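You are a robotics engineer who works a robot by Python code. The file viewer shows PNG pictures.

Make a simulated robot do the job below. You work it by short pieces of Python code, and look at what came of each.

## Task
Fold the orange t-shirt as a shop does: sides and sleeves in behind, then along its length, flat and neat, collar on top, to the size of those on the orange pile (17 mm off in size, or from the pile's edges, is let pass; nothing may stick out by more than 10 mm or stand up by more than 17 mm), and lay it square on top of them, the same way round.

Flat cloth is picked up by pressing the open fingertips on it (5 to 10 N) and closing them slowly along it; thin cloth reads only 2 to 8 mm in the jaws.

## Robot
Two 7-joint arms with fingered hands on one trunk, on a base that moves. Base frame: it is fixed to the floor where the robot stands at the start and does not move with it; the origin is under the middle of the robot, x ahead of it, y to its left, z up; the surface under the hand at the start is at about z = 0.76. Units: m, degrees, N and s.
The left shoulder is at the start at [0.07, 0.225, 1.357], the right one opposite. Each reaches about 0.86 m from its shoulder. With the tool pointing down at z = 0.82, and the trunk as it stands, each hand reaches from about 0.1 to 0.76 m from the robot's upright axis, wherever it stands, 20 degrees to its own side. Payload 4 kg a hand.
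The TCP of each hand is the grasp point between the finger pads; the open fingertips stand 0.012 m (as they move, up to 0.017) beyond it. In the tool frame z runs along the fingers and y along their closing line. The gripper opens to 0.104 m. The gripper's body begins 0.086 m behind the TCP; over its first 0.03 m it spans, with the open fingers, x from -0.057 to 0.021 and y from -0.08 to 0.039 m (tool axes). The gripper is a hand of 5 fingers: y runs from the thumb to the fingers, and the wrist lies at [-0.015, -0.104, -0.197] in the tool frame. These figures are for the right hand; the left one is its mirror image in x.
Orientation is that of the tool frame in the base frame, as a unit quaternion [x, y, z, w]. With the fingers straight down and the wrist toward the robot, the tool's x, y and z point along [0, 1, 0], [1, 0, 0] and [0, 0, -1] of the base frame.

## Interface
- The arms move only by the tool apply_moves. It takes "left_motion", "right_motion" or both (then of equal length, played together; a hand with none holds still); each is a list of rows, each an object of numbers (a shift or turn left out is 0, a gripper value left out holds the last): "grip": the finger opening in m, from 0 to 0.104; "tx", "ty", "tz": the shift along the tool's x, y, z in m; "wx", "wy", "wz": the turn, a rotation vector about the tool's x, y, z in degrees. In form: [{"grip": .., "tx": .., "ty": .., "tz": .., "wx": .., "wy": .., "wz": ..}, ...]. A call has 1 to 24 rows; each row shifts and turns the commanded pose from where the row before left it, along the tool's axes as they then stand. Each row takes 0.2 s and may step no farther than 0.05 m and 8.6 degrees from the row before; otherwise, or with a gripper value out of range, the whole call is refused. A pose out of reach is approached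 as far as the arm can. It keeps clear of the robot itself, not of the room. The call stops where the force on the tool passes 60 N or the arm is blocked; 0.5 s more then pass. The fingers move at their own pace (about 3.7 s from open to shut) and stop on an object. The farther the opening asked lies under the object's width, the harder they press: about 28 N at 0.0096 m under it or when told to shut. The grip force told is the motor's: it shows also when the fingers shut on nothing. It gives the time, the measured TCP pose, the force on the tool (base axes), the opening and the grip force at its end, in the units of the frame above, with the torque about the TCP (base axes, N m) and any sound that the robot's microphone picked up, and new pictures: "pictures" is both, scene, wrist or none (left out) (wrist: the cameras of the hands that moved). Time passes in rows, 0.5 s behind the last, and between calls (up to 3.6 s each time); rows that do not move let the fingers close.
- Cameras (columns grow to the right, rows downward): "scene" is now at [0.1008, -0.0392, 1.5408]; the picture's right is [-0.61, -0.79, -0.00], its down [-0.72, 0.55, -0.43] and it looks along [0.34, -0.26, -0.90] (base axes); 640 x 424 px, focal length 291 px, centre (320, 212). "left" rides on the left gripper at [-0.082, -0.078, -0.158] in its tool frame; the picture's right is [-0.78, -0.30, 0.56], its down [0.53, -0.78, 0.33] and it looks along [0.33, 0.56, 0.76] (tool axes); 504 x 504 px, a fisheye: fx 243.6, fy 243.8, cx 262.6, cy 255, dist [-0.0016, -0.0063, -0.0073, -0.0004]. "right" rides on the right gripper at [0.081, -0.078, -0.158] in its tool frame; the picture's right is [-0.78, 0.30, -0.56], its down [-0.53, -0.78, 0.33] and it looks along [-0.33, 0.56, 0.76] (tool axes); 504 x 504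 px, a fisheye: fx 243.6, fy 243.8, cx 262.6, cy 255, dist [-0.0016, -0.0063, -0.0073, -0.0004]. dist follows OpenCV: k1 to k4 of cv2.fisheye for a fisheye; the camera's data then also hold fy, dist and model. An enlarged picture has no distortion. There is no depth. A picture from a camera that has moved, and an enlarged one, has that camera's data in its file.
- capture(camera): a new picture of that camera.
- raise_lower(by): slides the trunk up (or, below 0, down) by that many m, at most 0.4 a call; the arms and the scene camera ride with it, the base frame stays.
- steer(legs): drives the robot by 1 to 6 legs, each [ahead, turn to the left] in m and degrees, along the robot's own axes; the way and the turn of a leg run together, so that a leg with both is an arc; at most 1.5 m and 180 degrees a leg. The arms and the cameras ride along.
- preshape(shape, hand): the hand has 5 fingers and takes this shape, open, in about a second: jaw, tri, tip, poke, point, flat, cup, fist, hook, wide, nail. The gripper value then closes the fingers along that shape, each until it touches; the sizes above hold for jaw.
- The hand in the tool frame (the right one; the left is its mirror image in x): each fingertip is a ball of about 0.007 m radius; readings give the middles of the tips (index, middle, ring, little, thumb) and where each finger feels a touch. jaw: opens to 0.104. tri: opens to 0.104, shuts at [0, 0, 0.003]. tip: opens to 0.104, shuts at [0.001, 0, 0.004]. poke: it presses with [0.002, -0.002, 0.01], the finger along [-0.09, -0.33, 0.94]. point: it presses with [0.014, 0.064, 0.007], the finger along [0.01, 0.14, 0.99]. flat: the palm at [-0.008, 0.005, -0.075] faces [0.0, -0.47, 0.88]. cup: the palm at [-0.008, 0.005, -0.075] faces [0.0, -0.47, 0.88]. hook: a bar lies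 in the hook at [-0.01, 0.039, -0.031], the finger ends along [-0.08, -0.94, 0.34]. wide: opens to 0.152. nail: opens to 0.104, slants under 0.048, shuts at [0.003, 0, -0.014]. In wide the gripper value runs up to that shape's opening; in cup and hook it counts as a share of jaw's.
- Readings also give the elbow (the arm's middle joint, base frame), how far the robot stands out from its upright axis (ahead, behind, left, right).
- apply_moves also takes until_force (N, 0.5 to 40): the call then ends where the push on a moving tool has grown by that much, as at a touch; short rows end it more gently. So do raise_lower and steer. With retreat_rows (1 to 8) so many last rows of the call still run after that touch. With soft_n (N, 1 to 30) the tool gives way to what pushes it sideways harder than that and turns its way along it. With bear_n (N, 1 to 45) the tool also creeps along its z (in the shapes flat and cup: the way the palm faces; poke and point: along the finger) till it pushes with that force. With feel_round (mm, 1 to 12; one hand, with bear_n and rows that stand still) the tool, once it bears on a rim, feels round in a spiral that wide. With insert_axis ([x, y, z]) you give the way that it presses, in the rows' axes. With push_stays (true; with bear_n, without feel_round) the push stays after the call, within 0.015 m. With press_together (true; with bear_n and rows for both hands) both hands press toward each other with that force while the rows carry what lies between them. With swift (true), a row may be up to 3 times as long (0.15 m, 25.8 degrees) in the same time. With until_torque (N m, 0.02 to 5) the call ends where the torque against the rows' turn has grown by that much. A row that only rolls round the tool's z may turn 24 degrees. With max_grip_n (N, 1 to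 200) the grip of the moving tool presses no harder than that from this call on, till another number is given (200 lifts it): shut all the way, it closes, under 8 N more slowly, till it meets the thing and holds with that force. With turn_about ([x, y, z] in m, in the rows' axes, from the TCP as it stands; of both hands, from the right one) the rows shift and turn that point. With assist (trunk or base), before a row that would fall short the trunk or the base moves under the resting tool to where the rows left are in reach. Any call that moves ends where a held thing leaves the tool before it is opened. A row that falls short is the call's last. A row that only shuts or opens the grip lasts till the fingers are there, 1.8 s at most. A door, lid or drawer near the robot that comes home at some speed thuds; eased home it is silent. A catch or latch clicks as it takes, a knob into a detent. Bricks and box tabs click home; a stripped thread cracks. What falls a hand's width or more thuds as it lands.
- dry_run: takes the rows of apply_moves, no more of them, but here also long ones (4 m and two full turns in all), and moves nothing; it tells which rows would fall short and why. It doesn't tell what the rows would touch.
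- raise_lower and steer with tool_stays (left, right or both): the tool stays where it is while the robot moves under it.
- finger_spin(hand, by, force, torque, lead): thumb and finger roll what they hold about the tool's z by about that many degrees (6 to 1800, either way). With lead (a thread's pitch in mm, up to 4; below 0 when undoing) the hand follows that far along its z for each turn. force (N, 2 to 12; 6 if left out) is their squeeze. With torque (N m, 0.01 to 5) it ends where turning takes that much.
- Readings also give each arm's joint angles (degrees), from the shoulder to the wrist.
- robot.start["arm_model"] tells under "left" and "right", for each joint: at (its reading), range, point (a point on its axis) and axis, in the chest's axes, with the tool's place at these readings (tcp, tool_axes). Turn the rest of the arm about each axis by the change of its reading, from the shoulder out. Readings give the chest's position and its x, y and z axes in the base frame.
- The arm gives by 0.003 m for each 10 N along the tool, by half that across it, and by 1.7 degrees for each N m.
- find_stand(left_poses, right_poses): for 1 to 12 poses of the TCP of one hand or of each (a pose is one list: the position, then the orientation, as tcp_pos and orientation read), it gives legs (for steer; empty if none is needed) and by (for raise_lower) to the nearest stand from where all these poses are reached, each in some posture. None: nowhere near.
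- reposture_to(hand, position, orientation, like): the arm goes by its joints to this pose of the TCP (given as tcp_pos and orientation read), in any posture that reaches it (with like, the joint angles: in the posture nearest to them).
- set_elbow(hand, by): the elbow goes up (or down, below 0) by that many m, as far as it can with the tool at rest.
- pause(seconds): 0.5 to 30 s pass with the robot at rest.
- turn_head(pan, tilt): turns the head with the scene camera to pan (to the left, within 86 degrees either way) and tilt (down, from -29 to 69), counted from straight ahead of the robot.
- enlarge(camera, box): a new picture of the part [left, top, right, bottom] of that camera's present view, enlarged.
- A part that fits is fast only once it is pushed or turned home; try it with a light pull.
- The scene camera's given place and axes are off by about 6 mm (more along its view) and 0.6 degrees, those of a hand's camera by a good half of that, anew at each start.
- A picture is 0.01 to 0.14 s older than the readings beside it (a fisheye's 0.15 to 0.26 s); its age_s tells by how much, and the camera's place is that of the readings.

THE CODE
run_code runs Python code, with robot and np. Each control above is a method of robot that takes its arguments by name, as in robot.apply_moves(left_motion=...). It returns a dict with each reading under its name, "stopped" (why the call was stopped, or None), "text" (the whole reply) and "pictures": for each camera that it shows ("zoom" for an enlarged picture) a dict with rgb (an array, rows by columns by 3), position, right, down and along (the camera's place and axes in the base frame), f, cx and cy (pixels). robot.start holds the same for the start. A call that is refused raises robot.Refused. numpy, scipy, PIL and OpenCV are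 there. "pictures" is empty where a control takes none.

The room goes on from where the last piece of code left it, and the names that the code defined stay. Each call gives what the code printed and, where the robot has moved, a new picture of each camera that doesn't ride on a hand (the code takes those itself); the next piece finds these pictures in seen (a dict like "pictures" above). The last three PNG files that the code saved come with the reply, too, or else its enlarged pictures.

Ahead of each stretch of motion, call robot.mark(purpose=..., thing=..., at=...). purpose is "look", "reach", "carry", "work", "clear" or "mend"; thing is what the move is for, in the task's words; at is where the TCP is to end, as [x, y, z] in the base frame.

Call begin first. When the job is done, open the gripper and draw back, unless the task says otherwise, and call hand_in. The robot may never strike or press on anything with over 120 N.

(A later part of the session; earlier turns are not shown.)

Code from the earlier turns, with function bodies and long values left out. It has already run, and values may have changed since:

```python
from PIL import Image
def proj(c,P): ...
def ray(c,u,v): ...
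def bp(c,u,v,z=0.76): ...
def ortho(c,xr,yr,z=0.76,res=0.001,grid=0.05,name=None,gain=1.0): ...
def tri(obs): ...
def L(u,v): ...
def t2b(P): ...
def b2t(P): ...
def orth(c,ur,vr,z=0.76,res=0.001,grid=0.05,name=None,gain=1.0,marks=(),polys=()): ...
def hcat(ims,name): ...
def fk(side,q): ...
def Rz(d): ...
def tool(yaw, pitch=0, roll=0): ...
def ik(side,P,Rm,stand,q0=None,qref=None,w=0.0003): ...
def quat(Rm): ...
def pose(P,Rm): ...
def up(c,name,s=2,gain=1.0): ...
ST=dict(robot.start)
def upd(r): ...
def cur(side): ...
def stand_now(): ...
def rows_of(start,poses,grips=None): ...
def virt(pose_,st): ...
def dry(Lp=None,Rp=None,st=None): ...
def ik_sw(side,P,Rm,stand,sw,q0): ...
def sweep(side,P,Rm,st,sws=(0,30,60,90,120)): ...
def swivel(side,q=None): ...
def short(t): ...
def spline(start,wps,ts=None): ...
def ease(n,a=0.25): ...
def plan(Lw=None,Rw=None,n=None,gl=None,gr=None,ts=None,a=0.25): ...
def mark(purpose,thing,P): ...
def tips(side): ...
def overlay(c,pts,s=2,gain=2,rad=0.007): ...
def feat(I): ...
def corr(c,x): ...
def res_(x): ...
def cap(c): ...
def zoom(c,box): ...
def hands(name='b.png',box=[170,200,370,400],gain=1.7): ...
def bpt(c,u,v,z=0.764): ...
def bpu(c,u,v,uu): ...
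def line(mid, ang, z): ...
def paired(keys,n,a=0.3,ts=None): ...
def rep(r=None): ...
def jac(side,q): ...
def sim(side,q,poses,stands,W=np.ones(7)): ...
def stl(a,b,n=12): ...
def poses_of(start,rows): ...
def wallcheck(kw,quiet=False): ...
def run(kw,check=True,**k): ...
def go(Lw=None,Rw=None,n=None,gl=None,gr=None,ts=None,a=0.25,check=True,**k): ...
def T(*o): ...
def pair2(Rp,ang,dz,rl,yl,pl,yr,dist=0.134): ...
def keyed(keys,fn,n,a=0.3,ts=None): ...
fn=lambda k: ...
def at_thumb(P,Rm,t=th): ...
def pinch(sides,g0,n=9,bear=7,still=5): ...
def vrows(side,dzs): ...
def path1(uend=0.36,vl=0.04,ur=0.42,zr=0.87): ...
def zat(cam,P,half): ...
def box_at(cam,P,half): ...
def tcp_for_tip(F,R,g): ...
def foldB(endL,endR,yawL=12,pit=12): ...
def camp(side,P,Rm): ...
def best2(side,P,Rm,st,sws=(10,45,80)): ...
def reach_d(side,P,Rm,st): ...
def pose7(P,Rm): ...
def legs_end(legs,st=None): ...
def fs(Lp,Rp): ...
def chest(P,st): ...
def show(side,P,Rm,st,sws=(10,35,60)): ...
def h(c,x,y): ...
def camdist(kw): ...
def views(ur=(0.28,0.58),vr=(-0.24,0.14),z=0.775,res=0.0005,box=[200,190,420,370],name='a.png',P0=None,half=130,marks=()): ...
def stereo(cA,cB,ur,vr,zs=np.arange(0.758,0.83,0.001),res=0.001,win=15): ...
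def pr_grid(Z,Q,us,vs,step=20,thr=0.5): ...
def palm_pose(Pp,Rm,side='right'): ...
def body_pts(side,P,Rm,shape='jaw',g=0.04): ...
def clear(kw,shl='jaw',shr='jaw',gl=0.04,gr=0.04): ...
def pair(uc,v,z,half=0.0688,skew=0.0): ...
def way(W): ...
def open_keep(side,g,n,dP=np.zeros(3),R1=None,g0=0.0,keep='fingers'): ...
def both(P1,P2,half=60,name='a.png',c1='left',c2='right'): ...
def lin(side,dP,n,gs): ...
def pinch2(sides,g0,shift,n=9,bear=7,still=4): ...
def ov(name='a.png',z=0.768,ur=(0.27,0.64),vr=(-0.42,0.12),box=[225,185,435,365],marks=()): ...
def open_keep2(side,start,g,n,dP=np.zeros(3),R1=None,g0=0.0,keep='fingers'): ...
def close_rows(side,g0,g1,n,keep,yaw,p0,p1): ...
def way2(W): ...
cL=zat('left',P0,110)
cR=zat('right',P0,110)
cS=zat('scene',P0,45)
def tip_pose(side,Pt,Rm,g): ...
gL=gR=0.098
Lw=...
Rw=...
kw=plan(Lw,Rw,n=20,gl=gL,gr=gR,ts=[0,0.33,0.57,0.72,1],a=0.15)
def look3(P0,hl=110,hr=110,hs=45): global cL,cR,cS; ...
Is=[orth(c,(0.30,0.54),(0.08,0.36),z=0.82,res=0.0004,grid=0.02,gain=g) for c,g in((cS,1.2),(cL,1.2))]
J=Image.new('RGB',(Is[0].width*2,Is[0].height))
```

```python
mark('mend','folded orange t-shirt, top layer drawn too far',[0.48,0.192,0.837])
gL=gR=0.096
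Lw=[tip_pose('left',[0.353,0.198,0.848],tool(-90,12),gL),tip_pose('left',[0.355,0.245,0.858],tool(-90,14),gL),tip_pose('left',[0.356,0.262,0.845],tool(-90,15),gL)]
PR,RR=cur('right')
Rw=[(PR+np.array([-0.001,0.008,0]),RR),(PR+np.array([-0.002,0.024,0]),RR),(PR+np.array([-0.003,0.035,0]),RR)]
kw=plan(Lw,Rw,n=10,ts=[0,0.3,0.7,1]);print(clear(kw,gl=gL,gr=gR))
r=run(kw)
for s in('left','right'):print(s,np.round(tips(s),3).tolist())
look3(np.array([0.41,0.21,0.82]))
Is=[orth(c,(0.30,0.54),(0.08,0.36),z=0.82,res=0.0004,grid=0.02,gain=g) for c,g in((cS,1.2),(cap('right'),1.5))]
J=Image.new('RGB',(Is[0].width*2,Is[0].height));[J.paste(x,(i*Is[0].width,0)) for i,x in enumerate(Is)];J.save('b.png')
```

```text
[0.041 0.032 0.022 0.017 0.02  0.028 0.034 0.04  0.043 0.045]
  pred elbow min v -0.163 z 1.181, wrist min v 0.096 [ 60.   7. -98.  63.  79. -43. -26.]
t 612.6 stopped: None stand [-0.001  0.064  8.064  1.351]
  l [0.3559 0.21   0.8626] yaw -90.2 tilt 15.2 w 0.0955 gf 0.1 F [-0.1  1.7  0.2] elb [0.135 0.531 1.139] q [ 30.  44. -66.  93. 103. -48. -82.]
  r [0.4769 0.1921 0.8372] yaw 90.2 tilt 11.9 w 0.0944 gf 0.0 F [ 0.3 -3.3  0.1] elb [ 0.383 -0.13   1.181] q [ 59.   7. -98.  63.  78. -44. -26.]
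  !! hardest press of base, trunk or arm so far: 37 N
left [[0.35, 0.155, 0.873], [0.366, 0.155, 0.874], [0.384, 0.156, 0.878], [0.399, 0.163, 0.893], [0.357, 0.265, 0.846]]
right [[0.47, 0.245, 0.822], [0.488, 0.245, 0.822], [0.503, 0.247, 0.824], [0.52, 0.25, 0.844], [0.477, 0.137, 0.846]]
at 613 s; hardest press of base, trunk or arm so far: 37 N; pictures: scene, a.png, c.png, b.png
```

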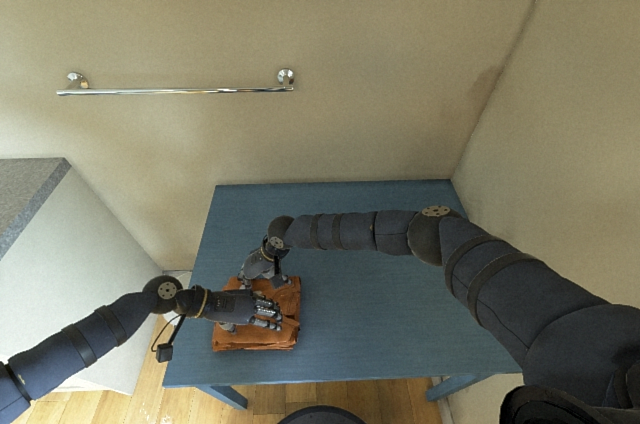

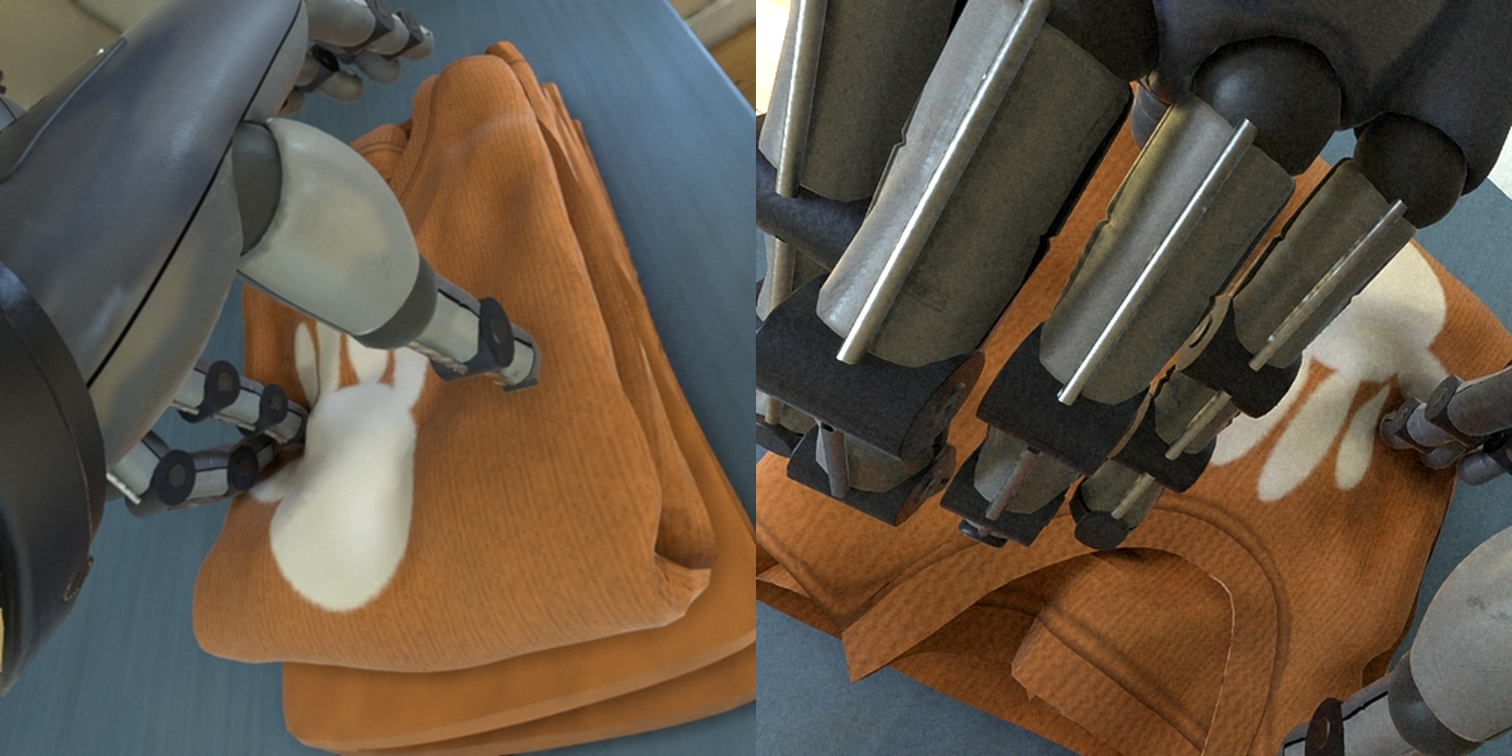

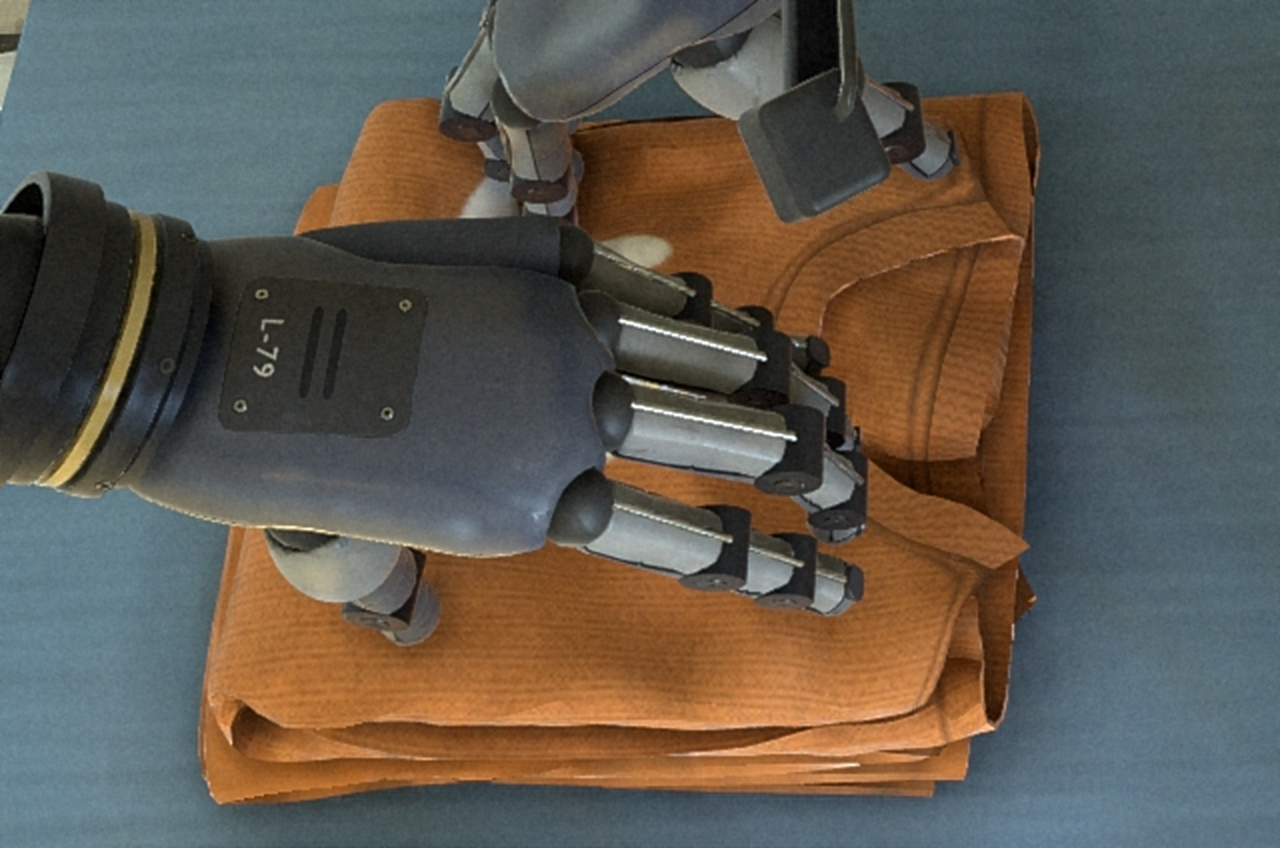

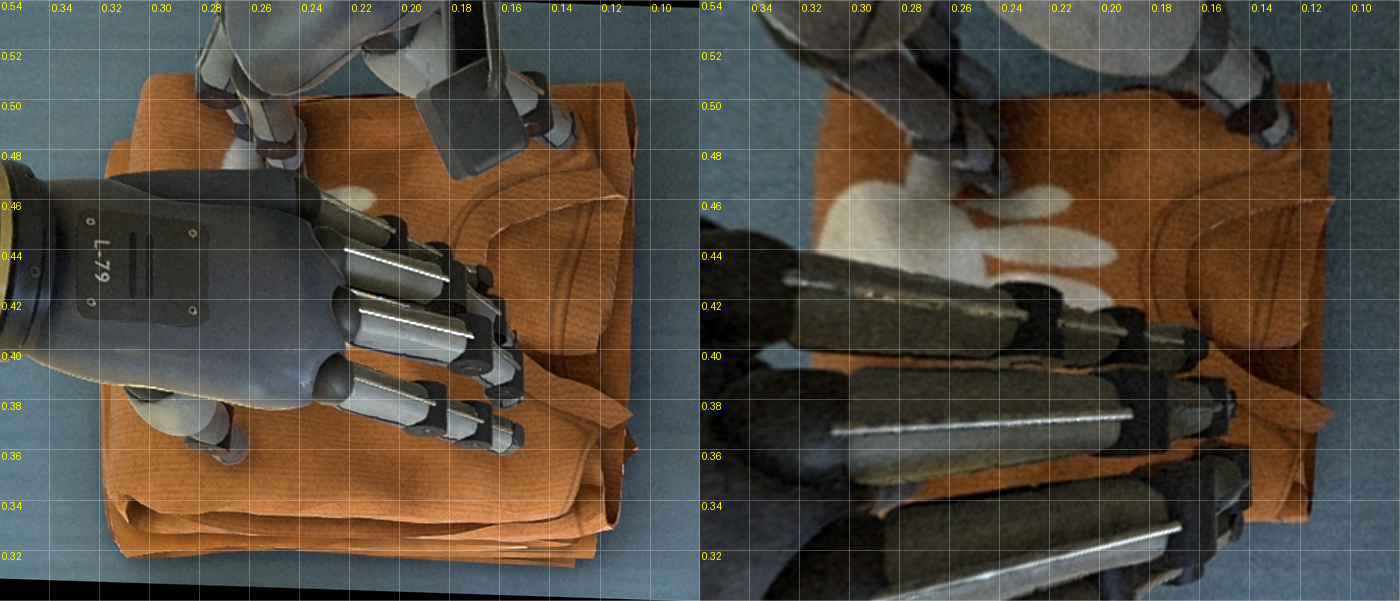

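```python
mark('mend','folded orange t-shirt, square on the pile',[0.477,0.21,0.822])
PL,RL=cur('left');PR,RR=cur('right')
r=go([(PL+np.array([0,0,-0.034]),RL)],[(PR+np.array([0,0.003,-0.010]),RR)],n=5)
r=robot.apply_moves(left_motion=[{}]*6,right_motion=[{}]*6,bear_n=7,push_stays=True);rep(r)
for s in('left','right'):print(s,np.round(tips(s),3).tolist())
cA=zat('scene',np.array([0.41,0.21,0.82]),45)
kw={}
for s in('left','right'):
    P,Rm=cur(s);kw[s+'_motion']=rows_of((P,Rm),[(P+np.array([0,0.015*x,0]),Rm) for x in np.linspace(0,1,8)[1:]])+[{}]
r=robot.apply_moves(**kw,bear_n=7,push_stays=True);rep(r)
for s in('left','right'):print(s,np.round(tips(s),3).tolist())
look3(np.array([0.41,0.21,0.82]))
Is=[orth(c,(0.30,0.54),(0.08,0.36),z=0.81,res=0.0004,grid=0.02,gain=g) for c,g in((cA,1.2),(cS,1.2))]
J=Image.new('RGB',(Is[0].width*2,Is[0].height));[J.paste(x,(i*Is[0].width,0)) for i,x in enumerate(Is)];J.save('b.png')
```

```text
pred elbow min v -0.129 z 1.175, wrist min v 0.131 [ 58.   6. -98.  60.  79. -43. -28.]
t 614.2 stopped: None stand [-0.002  0.062  8.053  1.351]
  l [0.3564 0.2089 0.8321] yaw -90.1 tilt 14.4 w 0.0955 gf 0.0 F [-0.7  1.2  9.7] elb [0.136 0.516 1.126] q [ 28.  41. -66.  87. 103. -48. -86.]
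  r [0.4771 0.1953 0.831 ] yaw 90.1 tilt 11.2 w 0.0944 gf 0.0 F [ 1.  -4.4  8.4] elb [ 0.379 -0.125  1.176] q [ 58.   6. -98.  61.  79. -43. -28.]
  !! hardest press of base, trunk or arm so far: 37 N
t 615.9 stopped: None stand [-0.002  0.062  8.064  1.351]
  l [0.3562 0.2093 0.8324] yaw -90.1 tilt 14.4 w 0.0958 gf 0.1 F [-0.1  1.5  7.5] elb [0.136 0.517 1.126] q [ 28.  41. -66.  87. 103. -48. -86.]
  r [0.4773 0.195  0.831 ] yaw 90.1 tilt 11.3 w 0.0958 gf 0.1 F [ 1.1 -5.   7.8] elb [ 0.379 -0.125  1.176] q [ 58.   6. -98.  61.  78. -43. -28.]
  !! hardest press of base, trunk or arm so far: 37 N
left [[0.351, 0.154, 0.843], [0.367, 0.154, 0.843], [0.384, 0.155, 0.847], [0.399, 0.162, 0.863], [0.356, 0.265, 0.816]]
right [[0.471, 0.252, 0.817], [0.488, 0.249, 0.816], [0.504, 0.25, 0.819], [0.521, 0.253, 0.838], [0.477, 0.14, 0.839]]
t 618.0 stopped: None stand [-0.002  0.062  8.064  1.351]
  l [0.3571 0.2223 0.8321] yaw -90.3 tilt 14.6 w 0.0896 gf 0.0 F [-0.4 -0.1  7.5] elb [0.132 0.521 1.128] q [ 28.  42. -65.  86. 105. -50. -89.]
  r [0.4776 0.2089 0.8308] yaw 89.9 tilt 11.2 w 0.096 gf 0.0 F [-0.1 -6.7  9.6] elb [ 0.377 -0.111  1.174] q [ 58.   4. -97.  58.  79. -43. -28.]
  !! hardest press of base, trunk or arm so far: 37 N
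left [[0.351, 0.168, 0.842], [0.367, 0.167, 0.843], [0.385, 0.168, 0.847], [0.4, 0.175, 0.863], [0.356, 0.27, 0.816]]
right [[0.471, 0.266, 0.817], [0.489, 0.263, 0.816], [0.504, 0.264, 0.819], [0.521, 0.267, 0.838], [0.477, 0.154, 0.839]]
at 618 s; hardest press of base, trunk or arm so far: 37 N; pictures: scene, a.png, c.png, b.png
```

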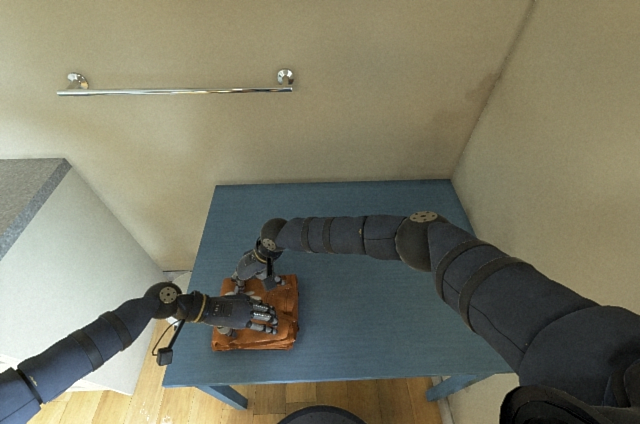

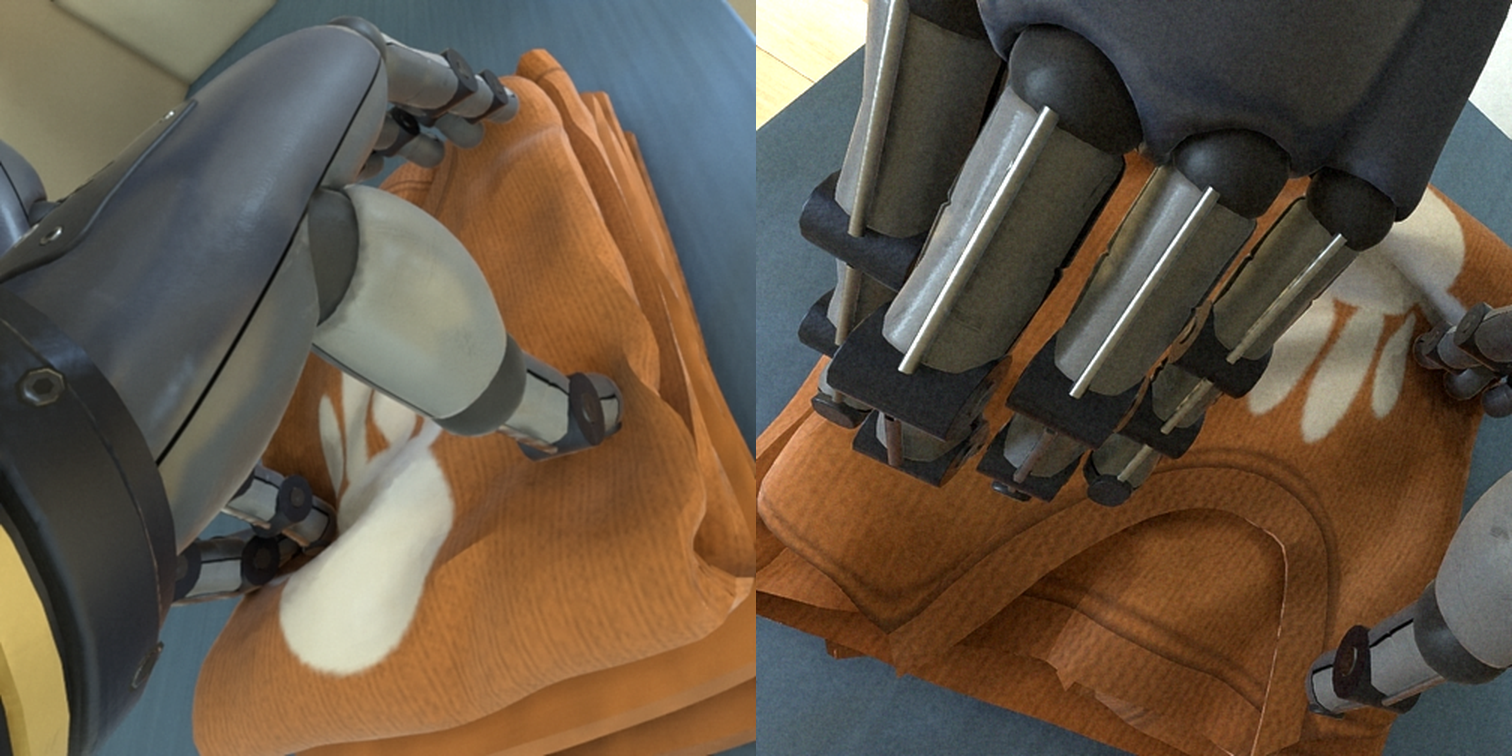

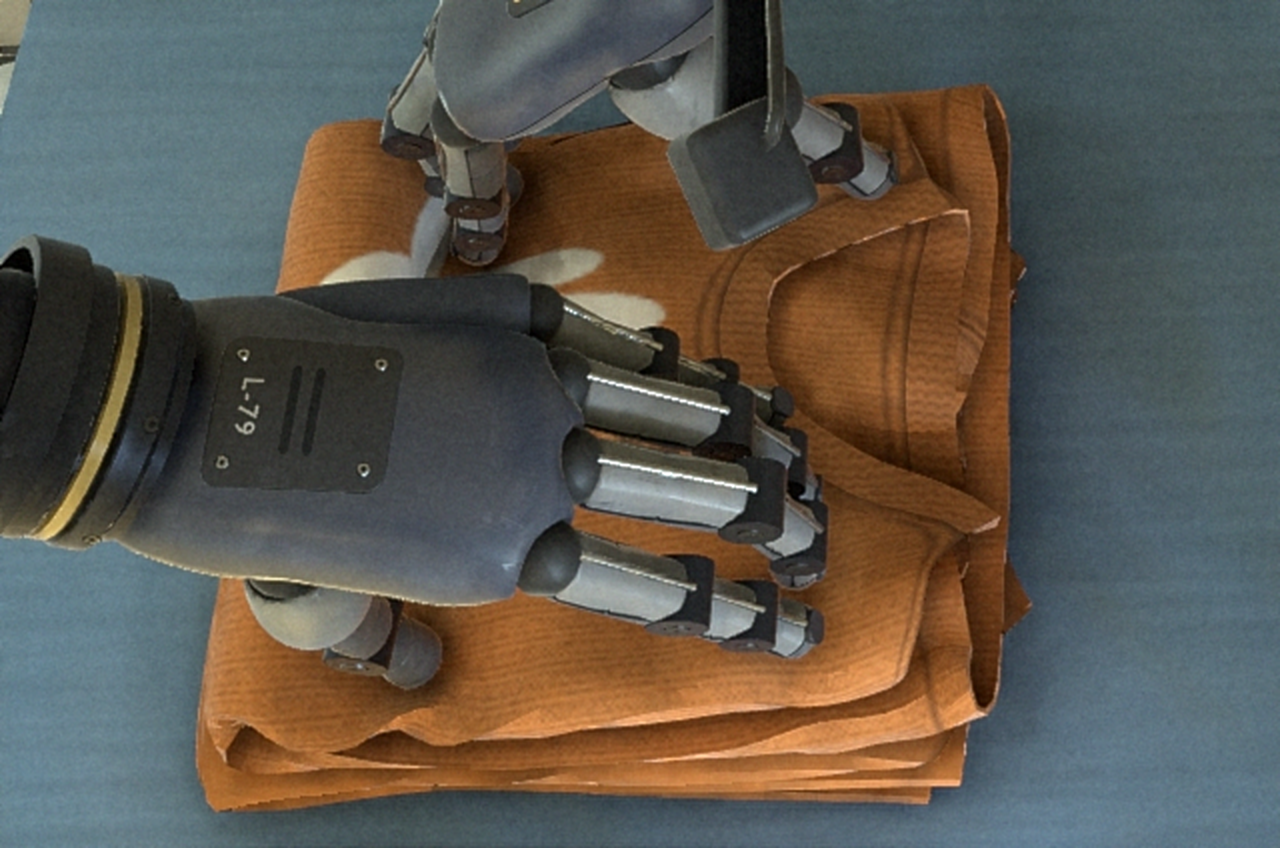

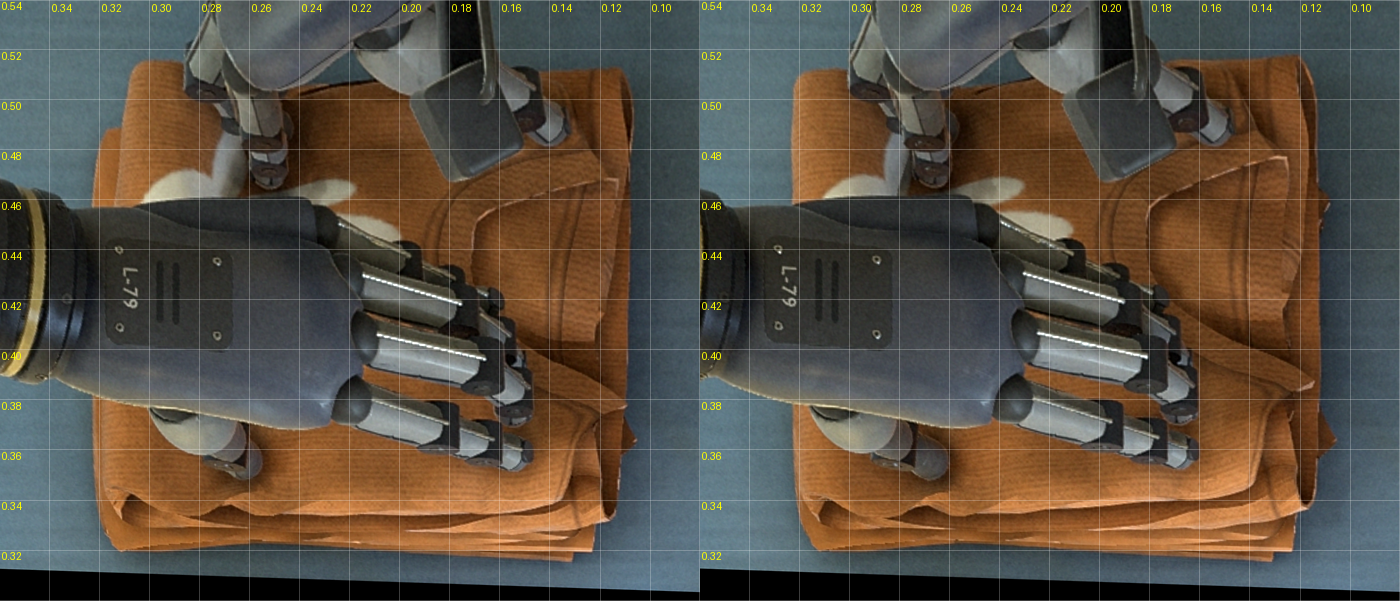

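```python
PL,RL=cur('left');PR,RR=cur('right')
Rp=tool(0,29);PPl=np.array([0.388,0.262,0.82])
Lw=[(PL+np.array([0,0.0,0.04]),RL),(np.array([0.385,0.255,0.905]),tool(-60,8)),(np.array([0.41,0.26,0.895]),tool(-15,10))]
Rw=[(PR+np.array([0,0,0.04]),RR),(np.array([0.51,0.11,0.905]),tool(86,-7)),(np.array([0.52,0.02,0.90]),tool(80,0))]
kw=plan(Lw,Rw,ts=[0,0.18,0.56,1]);print(len(kw['left_motion']),clear(kw,gl=0.096,gr=0.096));print(robot.dry_run(**kw)['text'][:100]);wallcheck(kw)
ps=poses_of(cur('left'),kw['left_motion']);q,el=sim('left',ST['left_joint angles'],ps,[stand_now()]*len(ps));print(np.round(q),np.round(el[-1],3))
f=spline(Lw[-1],[palm_pose(PPl+np.array([0,0,0.06]),Rp,'left'),palm_pose(PPl,Rp,'left')]);q2,el=sim('left',q,[f(x) for x in np.linspace(0,1,15)],[stand_now()]*15);print(np.round(q2),np.round(el[-1],3))
```

```text
18 [0.044 0.044 0.044 0.044 0.045 0.047 0.049 0.045 0.042 0.043 0.054 0.071 0.08  0.093 0.107 0.117 0.124 0.126]
every row is in reach
left fingertips at the last pose, as now bent (base frame): [[0.517, 0.071, 0.
  pred elbow min v -0.319 z 1.176, wrist min v -0.085 [ 59.  41. -89.  87.  89. -36. -36.]
[  4.  41. -43. 116.   7. -48.  35.] [0.039 0.502 1.094]
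[-17.  -6.  -2.  80. -65.   5.  56.] [-0.034  0.25   1.031]
at 620 s; hardest press of base, trunk or arm so far: 37 N; pictures: scene
```

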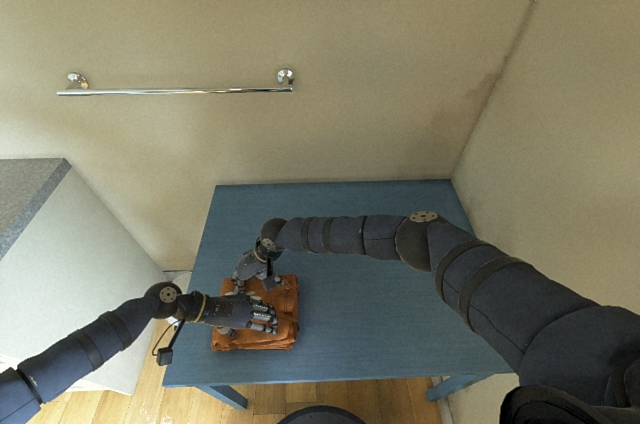

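```python
Lw=[(PL+np.array([0,0.0,0.04]),RL),(np.array([0.385,0.275,0.905]),tool(-60,8)),(np.array([0.41,0.31,0.90]),tool(-15,8))]
Rw=[(PR+np.array([0,0,0.04]),RR),(np.array([0.515,0.115,0.905]),tool(87,-7)),(np.array([0.535,0.04,0.90]),tool(85,0))]
kw=plan(Lw,Rw,ts=[0,0.18,0.56,1]);print(clear(kw,gl=0.096,gr=0.096))
mark('reach','folded orange t-shirt',palm_pose(PPl,Rp,'left')[0])
r=run(kw)
r=robot.raise_lower(by=-0.07,tool_stays='both');rep(r)
look3(np.array([0.415,0.22,0.82]),100,80,45)
Is=[orth(c,(0.30,0.54),(0.08,0.36),z=0.818,res=0.0004,grid=0.02,gain=g) for c,g in((cS,1.2),(cL,1.2),(cR,1.5))]
J=Image.new('RGB',(Is[0].width*2,Is[0].height));[J.paste(x,(i*Is[0].width,0)) for i,x in enumerate(Is[:2])];J.save('b.png')
```

```text
[0.044 0.044 0.044 0.044 0.045 0.048 0.051 0.048 0.045 0.054 0.071 0.089 0.103 0.121 0.136 0.147 0.154 0.156]
  pred elbow min v -0.293 z 1.176, wrist min v -0.065 [ 59.  36. -87.  80.  94. -41. -46.]
t 624.4 stopped: None stand [-0.     0.064  8.064  1.35 ]
  l [0.4092 0.3138 0.8955] yaw -14.8 tilt 7.7 w 0.0946 gf 0.0 F [-0.7  1.9 -0.4] elb [0.034 0.537 1.124] q [  4.  48. -40. 115.  17. -44.  32.]
  r [0.5354 0.043  0.898 ] yaw 85.4 tilt 1.0 w 0.0946 gf 0.0 F [-0.3  1.6 -0.7] elb [ 0.363 -0.288  1.204] q [ 58.  35. -86.  80.  93. -42. -45.]
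  !! hardest press of base, trunk or arm so far: 37 N
t 626.1 stopped: None stand [-0.001  0.064  8.064  1.28 ]
  l [0.4094 0.3131 0.896 ] yaw -14.9 tilt 7.7 w 0.0946 gf 0.1 F [0.5 1.5 0.4] elb [0.045 0.557 1.077] q [  8.  53. -37. 125.  24. -53.  33.]
  r [0.5357 0.0424 0.8989] yaw 85.4 tilt 1.0 w 0.0946 gf 0.1 F [ 0.5 -0.1 -0.5] elb [ 0.369 -0.307  1.171] q [ 66.  39. -87.  88.  93. -47. -37.]
  !! hardest press of base, trunk or arm so far: 37 N
at 626 s; hardest press of base, trunk or arm so far: 37 N; pictures: scene, a.png, c.png, b.png
```

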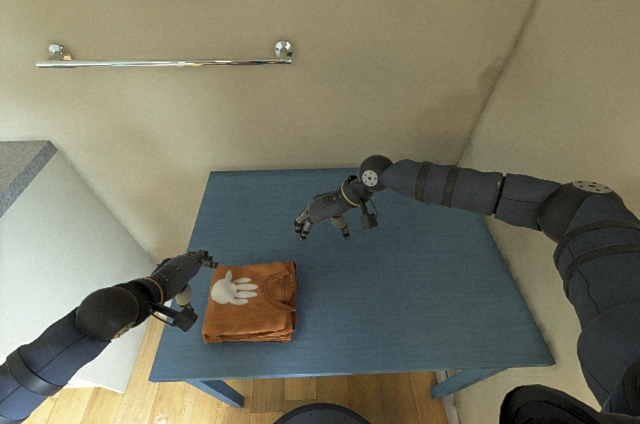

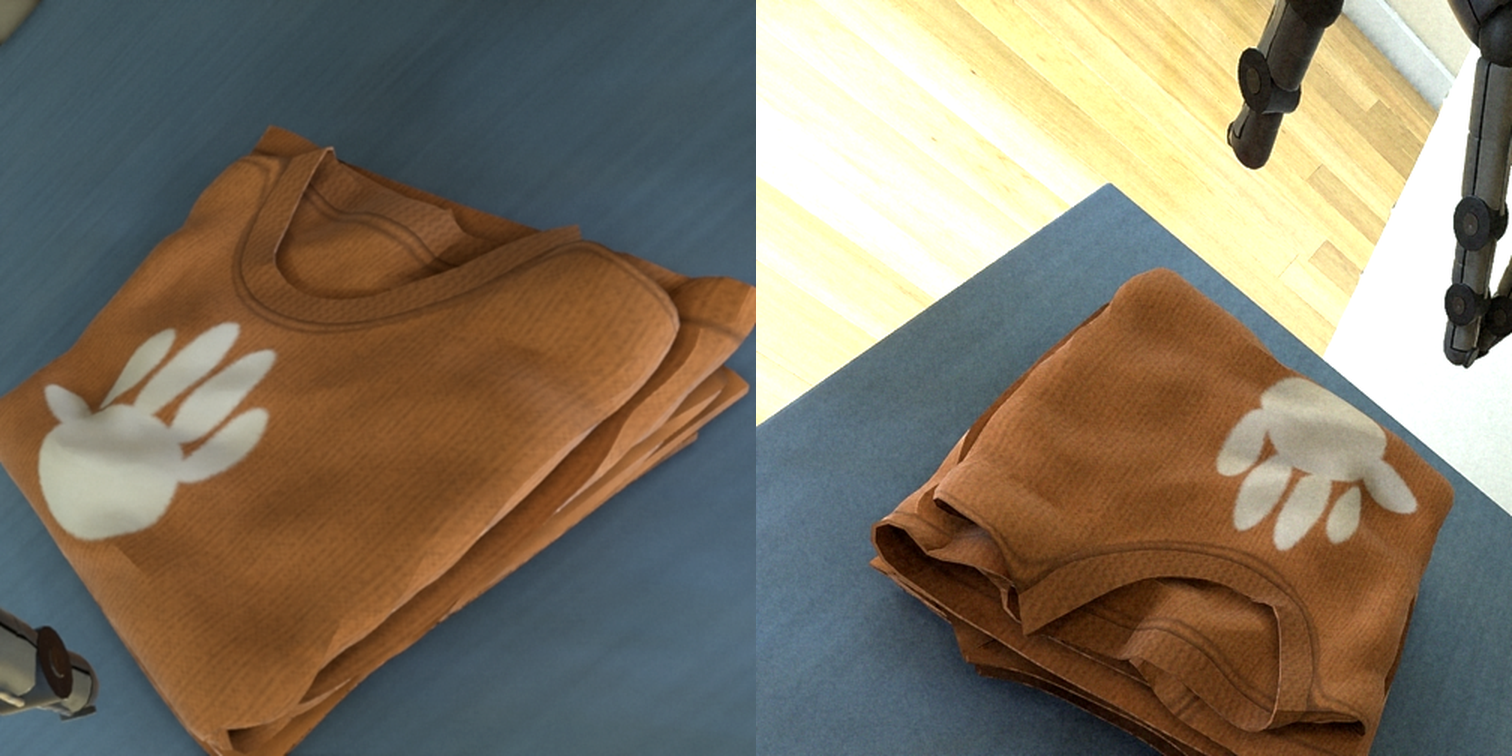

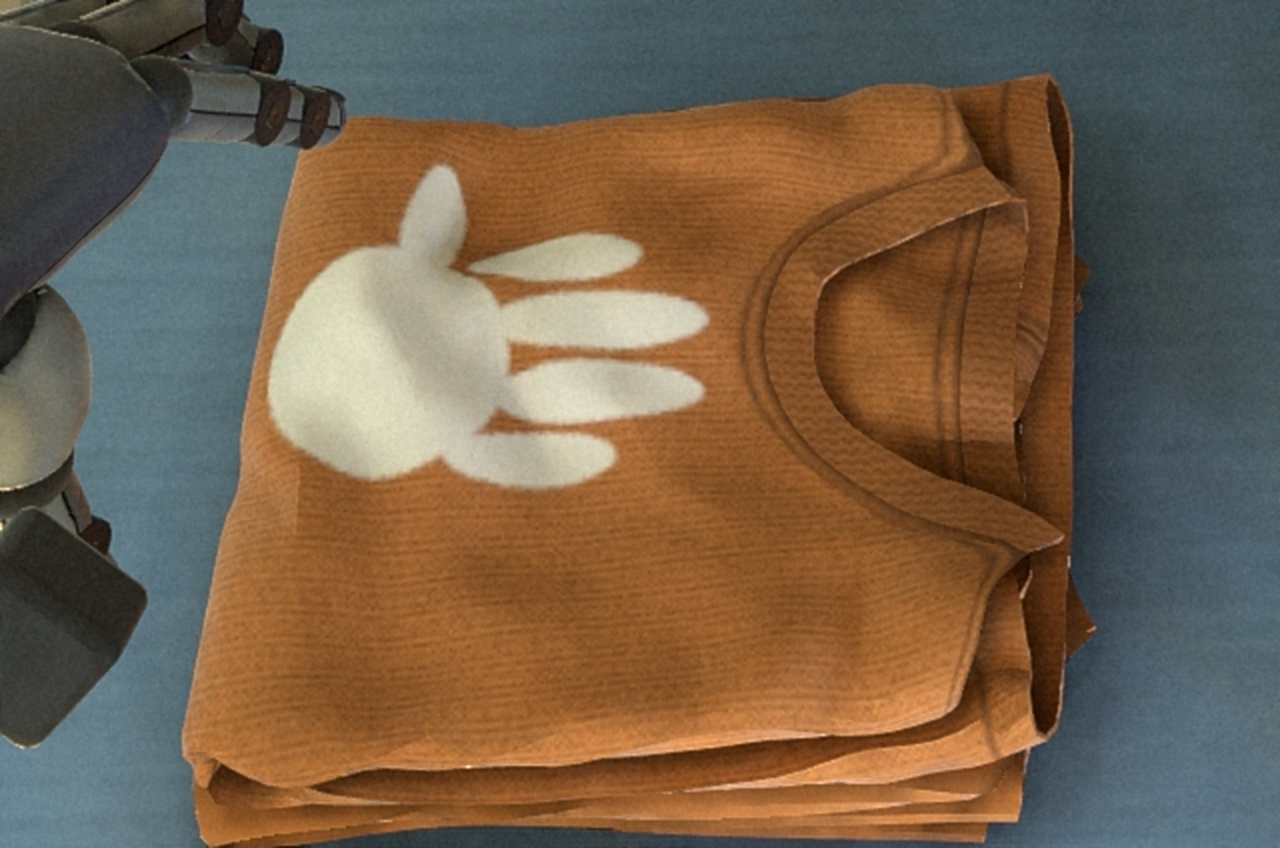

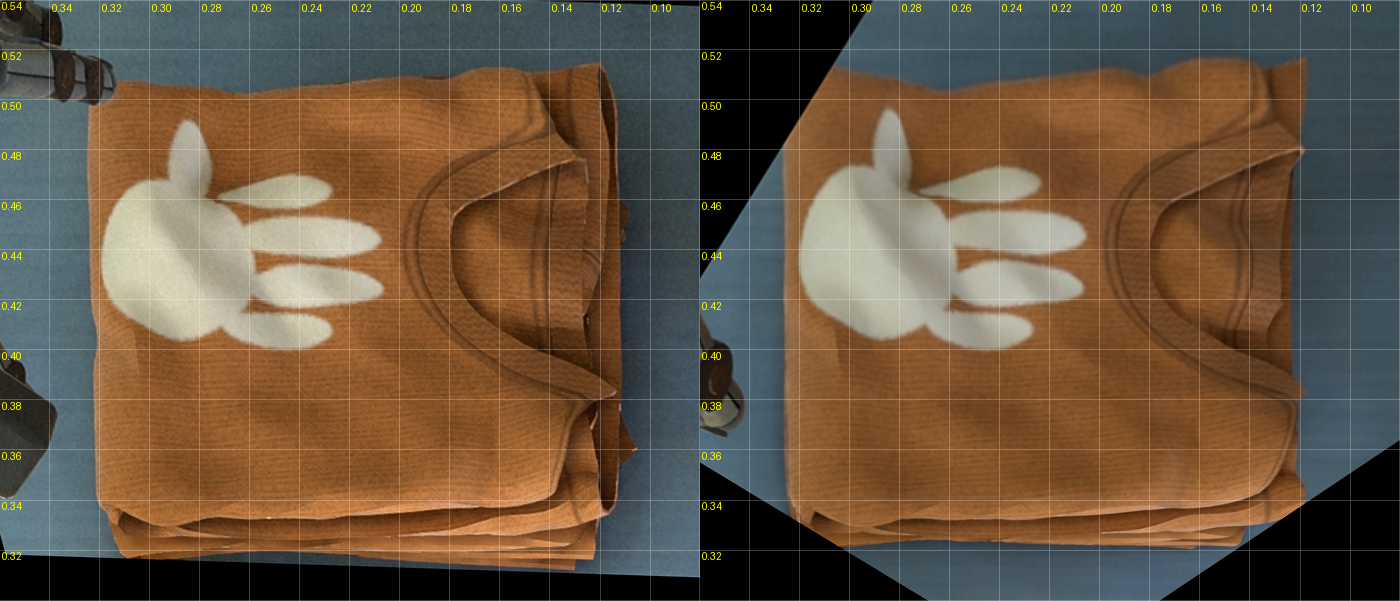

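```python
zs=np.arange(0.785,0.865,0.001)
def prg(Z,Q,us,vs,z0=0.80,step=12,thr=0.5):
    print('   u\\v '+' '.join('%5.3f'%v for v in vs[step//2::step]))
    for i in range(step//2,len(us),step):
        print('%6.3f '%us[i]+' '.join(('%5.0f'%((Z[i,j]-z0)*1000) if Q[i,j]>thr else '    .') for j in range(step//2,len(vs),step)))
Z,Q,us,vs=stereo(cS,cL,(0.32,0.525),(0.10,0.335),zs=zs);prg(Z,Q,us,vs)
Z,Q,us,vs=stereo(cS,cR,(0.32,0.525),(0.10,0.335),zs=zs);prg(Z,Q,us,vs)
up(zat('right',np.array([0.42,0.13,0.82]),60),'a.png',2,1.5)
```

```text
u\v 0.329 0.317 0.305 0.293 0.281 0.269 0.257 0.245 0.233 0.221 0.209 0.197 0.185 0.173 0.161 0.149 0.137 0.125 0.113 0.101
 0.519     .   -14     .     .     .     .     .     .     .     .    22    30    22    25    27    60    60     0     1    59
 0.507     .     .     .     .     .     .    21    24    24    26    26    27    26    26    27    61    61    61    62    61
 0.495     .     .     .    13    26    23    22    24    25    25    18    28    27    26    29    33    32     .     .     .
 0.483   -15     .     .    23    21    19    20    25    25    24    25    26    26    24    25     0    30     .     .     .
 0.471     2   -13     .    31    19    21    26    29    29    27    24    20    18    22    14    15    15     .     5    -3
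 0.459     3     2    36    36    24    26    28    29    29    28    25    19    20    20    18    31    12    17    -6    -8
 0.447     5    10    19    31    27    26    28    29    29    28    25    19    19    19    20    45     .     .    -7    -6
 0.435    10    13    17    32    30    22    22    28    25    24    21    19    17    15    20    22    21     .    -6    -5
 0.423    -7    16    20    24    29    19    19    19    24    22    19    18    17    16    16    21    39    12     .     .
 0.411   -10    17    22    21    22    23    20    19    20    20    19    17    17    17    17    16    12     9     .     .
 0.399    -9     6    20    20    20    23    20    17    17    19    20    18    18    18    18    17    17    15     .    -7
 0.387    -9     1    19    21    19    19    17    17    16    17    19    19    19    19    19    20    19    16    13    -5
 0.375    -9     3    16    18    15    18    19    17    17    18    19    22    21    20    20    24     .     .     .     2
 0.363   -11    -1     .    18    15    17    18    19    20    18    19    21    23    22    20    28    29     .     .     .
 0.351     .     .     .    17    14    17    18    19    20    21    21    22    24    20    20    19    26     .     .     .
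 0.339     .     .   -15    18    19    20    20    20    21    21    22    22    21    18    16    17     .     .     .     .
 0.327     .     .    -8     .    20    22    22    22    22    23    23    24    24    18    12     .    48    15     .     .
   u\v 0.329 0.317 0.305 0.293 0.281 0.269 0.257 0.245 0.233 0.221 0.209 0.197 0.185 0.173 0.161 0.149 0.137 0.125 0.113 0.101
 0.519     .    53    55     .     .     .     .     .     .    19    24     .    17    19     .     .     .     .     .     .
 0.507     .     .    58    23    20    20    20     .    22    22    25    23    20    22     .     5     4     .     .     .
 0.495    22    38    38     .    28    27    23     .    22    25    27    28     .    28    30     2     2     .     .     .
 0.483     0     .     .    35    28    26     .     .    27    26    24    27    29    28    29    33    26    28     .     .
 0.471     6     .    33    36    36    25    24    28    30    31    25    24    24    24    24    28    32     .     .     .
 0.459     .     .    37    36    37    29    28    28    30    31    29    23    24    25    20    26    14     .     .     .
 0.447    27     .     6    38    37    30    29    29    29    29    28    22    23    23    22     .     .     .     .    41
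 0.435    26    30    30    37    38    31    28    29    27    26    25    22    20    19    21    23    23     7     .    25
 0.423    25    29    29     .    36    34    25    24    26    25    23    21    20    19    19    23    14    11    -3    -3
 0.411    22     .    30    30    27    30    24    23    24    24    23    21    20    19    20    21    11    10     1    -4
 0.399     .     .    31    28    27    30    26    21    22    24    50    22    21    21    21    21    20    20     2    -5
 0.387     .     .    59    26    27    27    25    21    21    22    23    24    23    22    22     1    41    19     .   -15
 0.375     .     .     .    55    25    25    25    25    21     .    23    24    25    24    24    26    27    19     1     .
 0.363     .    24     .   -12     .    22    25    25    56     .    23    24    26    26    24    28    31    20    19   -15
 0.351     .    24     .    27    27    22    59    61    25    25    24    24    23    21     .    27    28    19    18   -14
 0.339     .     .     .     .     .    19    19    20    20    22    22    21    22    20     .    24     .    22    21   -15
 0.327     .     .     4    -2    -1     2    63    63    62    -1    22    22    22    44    45     .     .     .     .    -4
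at 626 s; hardest press of base, trunk or arm so far: 37 N; pictures: a.png
```

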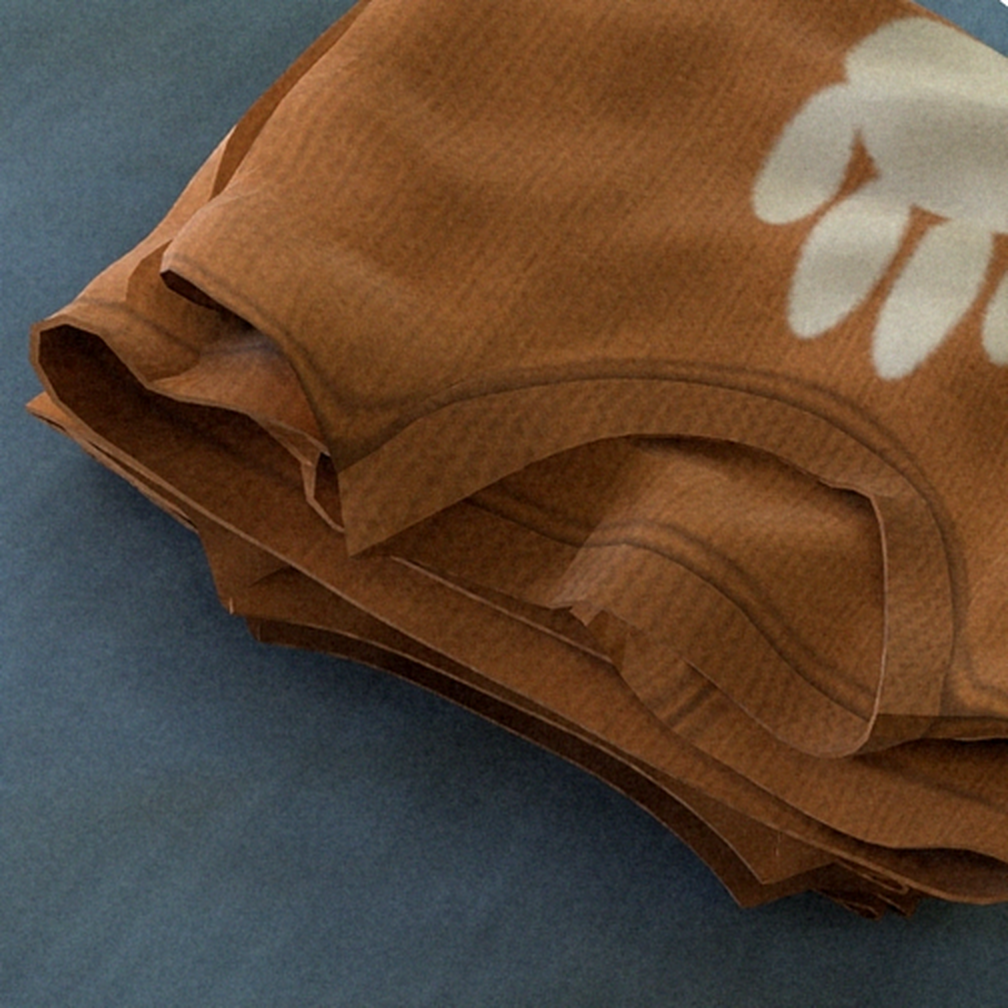

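```python
Rp=tool(0,29.3);PS=np.array([0.386,0.193,0.825])
mark('work','folded orange t-shirt, shoulders over the hem',palm_pose(PS+np.array([-0.002,-0.02,0]),Rp,'left')[0])
r=robot.preshape(shape='flat',hand='left');rep(r)
pp=lambda d,R=Rp:palm_pose(PS+np.array(d),R,'left')
Lw=[pp([0,0.05,0.085],tool(-5,22)),pp([0,0.004,0.035]),pp([0,0,0.0])]
kw=plan(Lw,None,n=14,ts=[0,0.42,0.75,1])
kw['left_motion']+=rows_of(Lw[-1],[pp([-0.002*x,-0.02*x,0]) for x in(0.08,0.25,0.45,0.65,0.85,1.0)])
print(clear(kw,shl='flat',gr=0.096))
cA=cS
r=run(kw)
print(np.round(tips('left'),3).tolist())
look3(np.array([0.415,0.22,0.82]),100,80,45)
Is=[orth(c,(0.30,0.54),(0.08,0.36),z=0.818,res=0.0004,grid=0.02,gain=g) for c,g in((cA,1.2),(cS,1.2))]
J=Image.new('RGB',(Is[0].width*2,Is[0].height));[J.paste(x,(i*Is[0].width,0)) for i,x in enumerate(Is[:2])];J.save('b.png')
```

```text
t 627.0 stopped: None stand [-0.001  0.064  8.064  1.28 ]
  l [0.4094 0.3131 0.8953] yaw -14.9 tilt 7.7 w 0.0 gf 0.1 F [0.4 1.5 0.2] elb [0.045 0.557 1.076] q [  8.  53. -37. 125.  24. -53.  33.]
  r [0.5355 0.0425 0.8983] yaw 85.4 tilt 1.0 w 0.0946 gf 0.1 F [ 0.5 -0.1 -0.6] elb [ 0.369 -0.307  1.171] q [ 66.  39. -87.  88.  93. -47. -37.]
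  !! hardest press of base, trunk or arm so far: 37 N
[0.14  0.134 0.124 0.113 0.103 0.096 0.09  0.085 0.08  0.081 0.086 0.09  0.094 0.095 0.094 0.092 0.089 0.087 0.085 0.083]
t 631.4 stopped: None stand [-0.001  0.064  8.064  1.28 ]
  l [0.4173 0.1655 0.7573] yaw 0.1 tilt 29.4 w 0.0 gf 0.2 F [-0.9  3.8  1.2] elb [-0.017  0.35   0.959] q [-11.  13. -42.  95. -63. -36.  76.]
  r [0.5356 0.0425 0.8983] yaw 85.4 tilt 1.0 w 0.0946 gf 0.0 F [-0.7 -1.3  0. ] elb [ 0.369 -0.307  1.171] q [ 66.  39. -87.  88.  93. -47. -37.]
  !! hardest press of base, trunk or arm so far: 37 N
[[0.489, 0.155, 0.822], [0.5, 0.176, 0.826], [0.49, 0.198, 0.826], [0.464, 0.22, 0.827], [0.444, 0.125, 0.825]]
at 631 s; hardest press of base, trunk or arm so far: 37 N; pictures: scene, a.png, c.png, b.png
```

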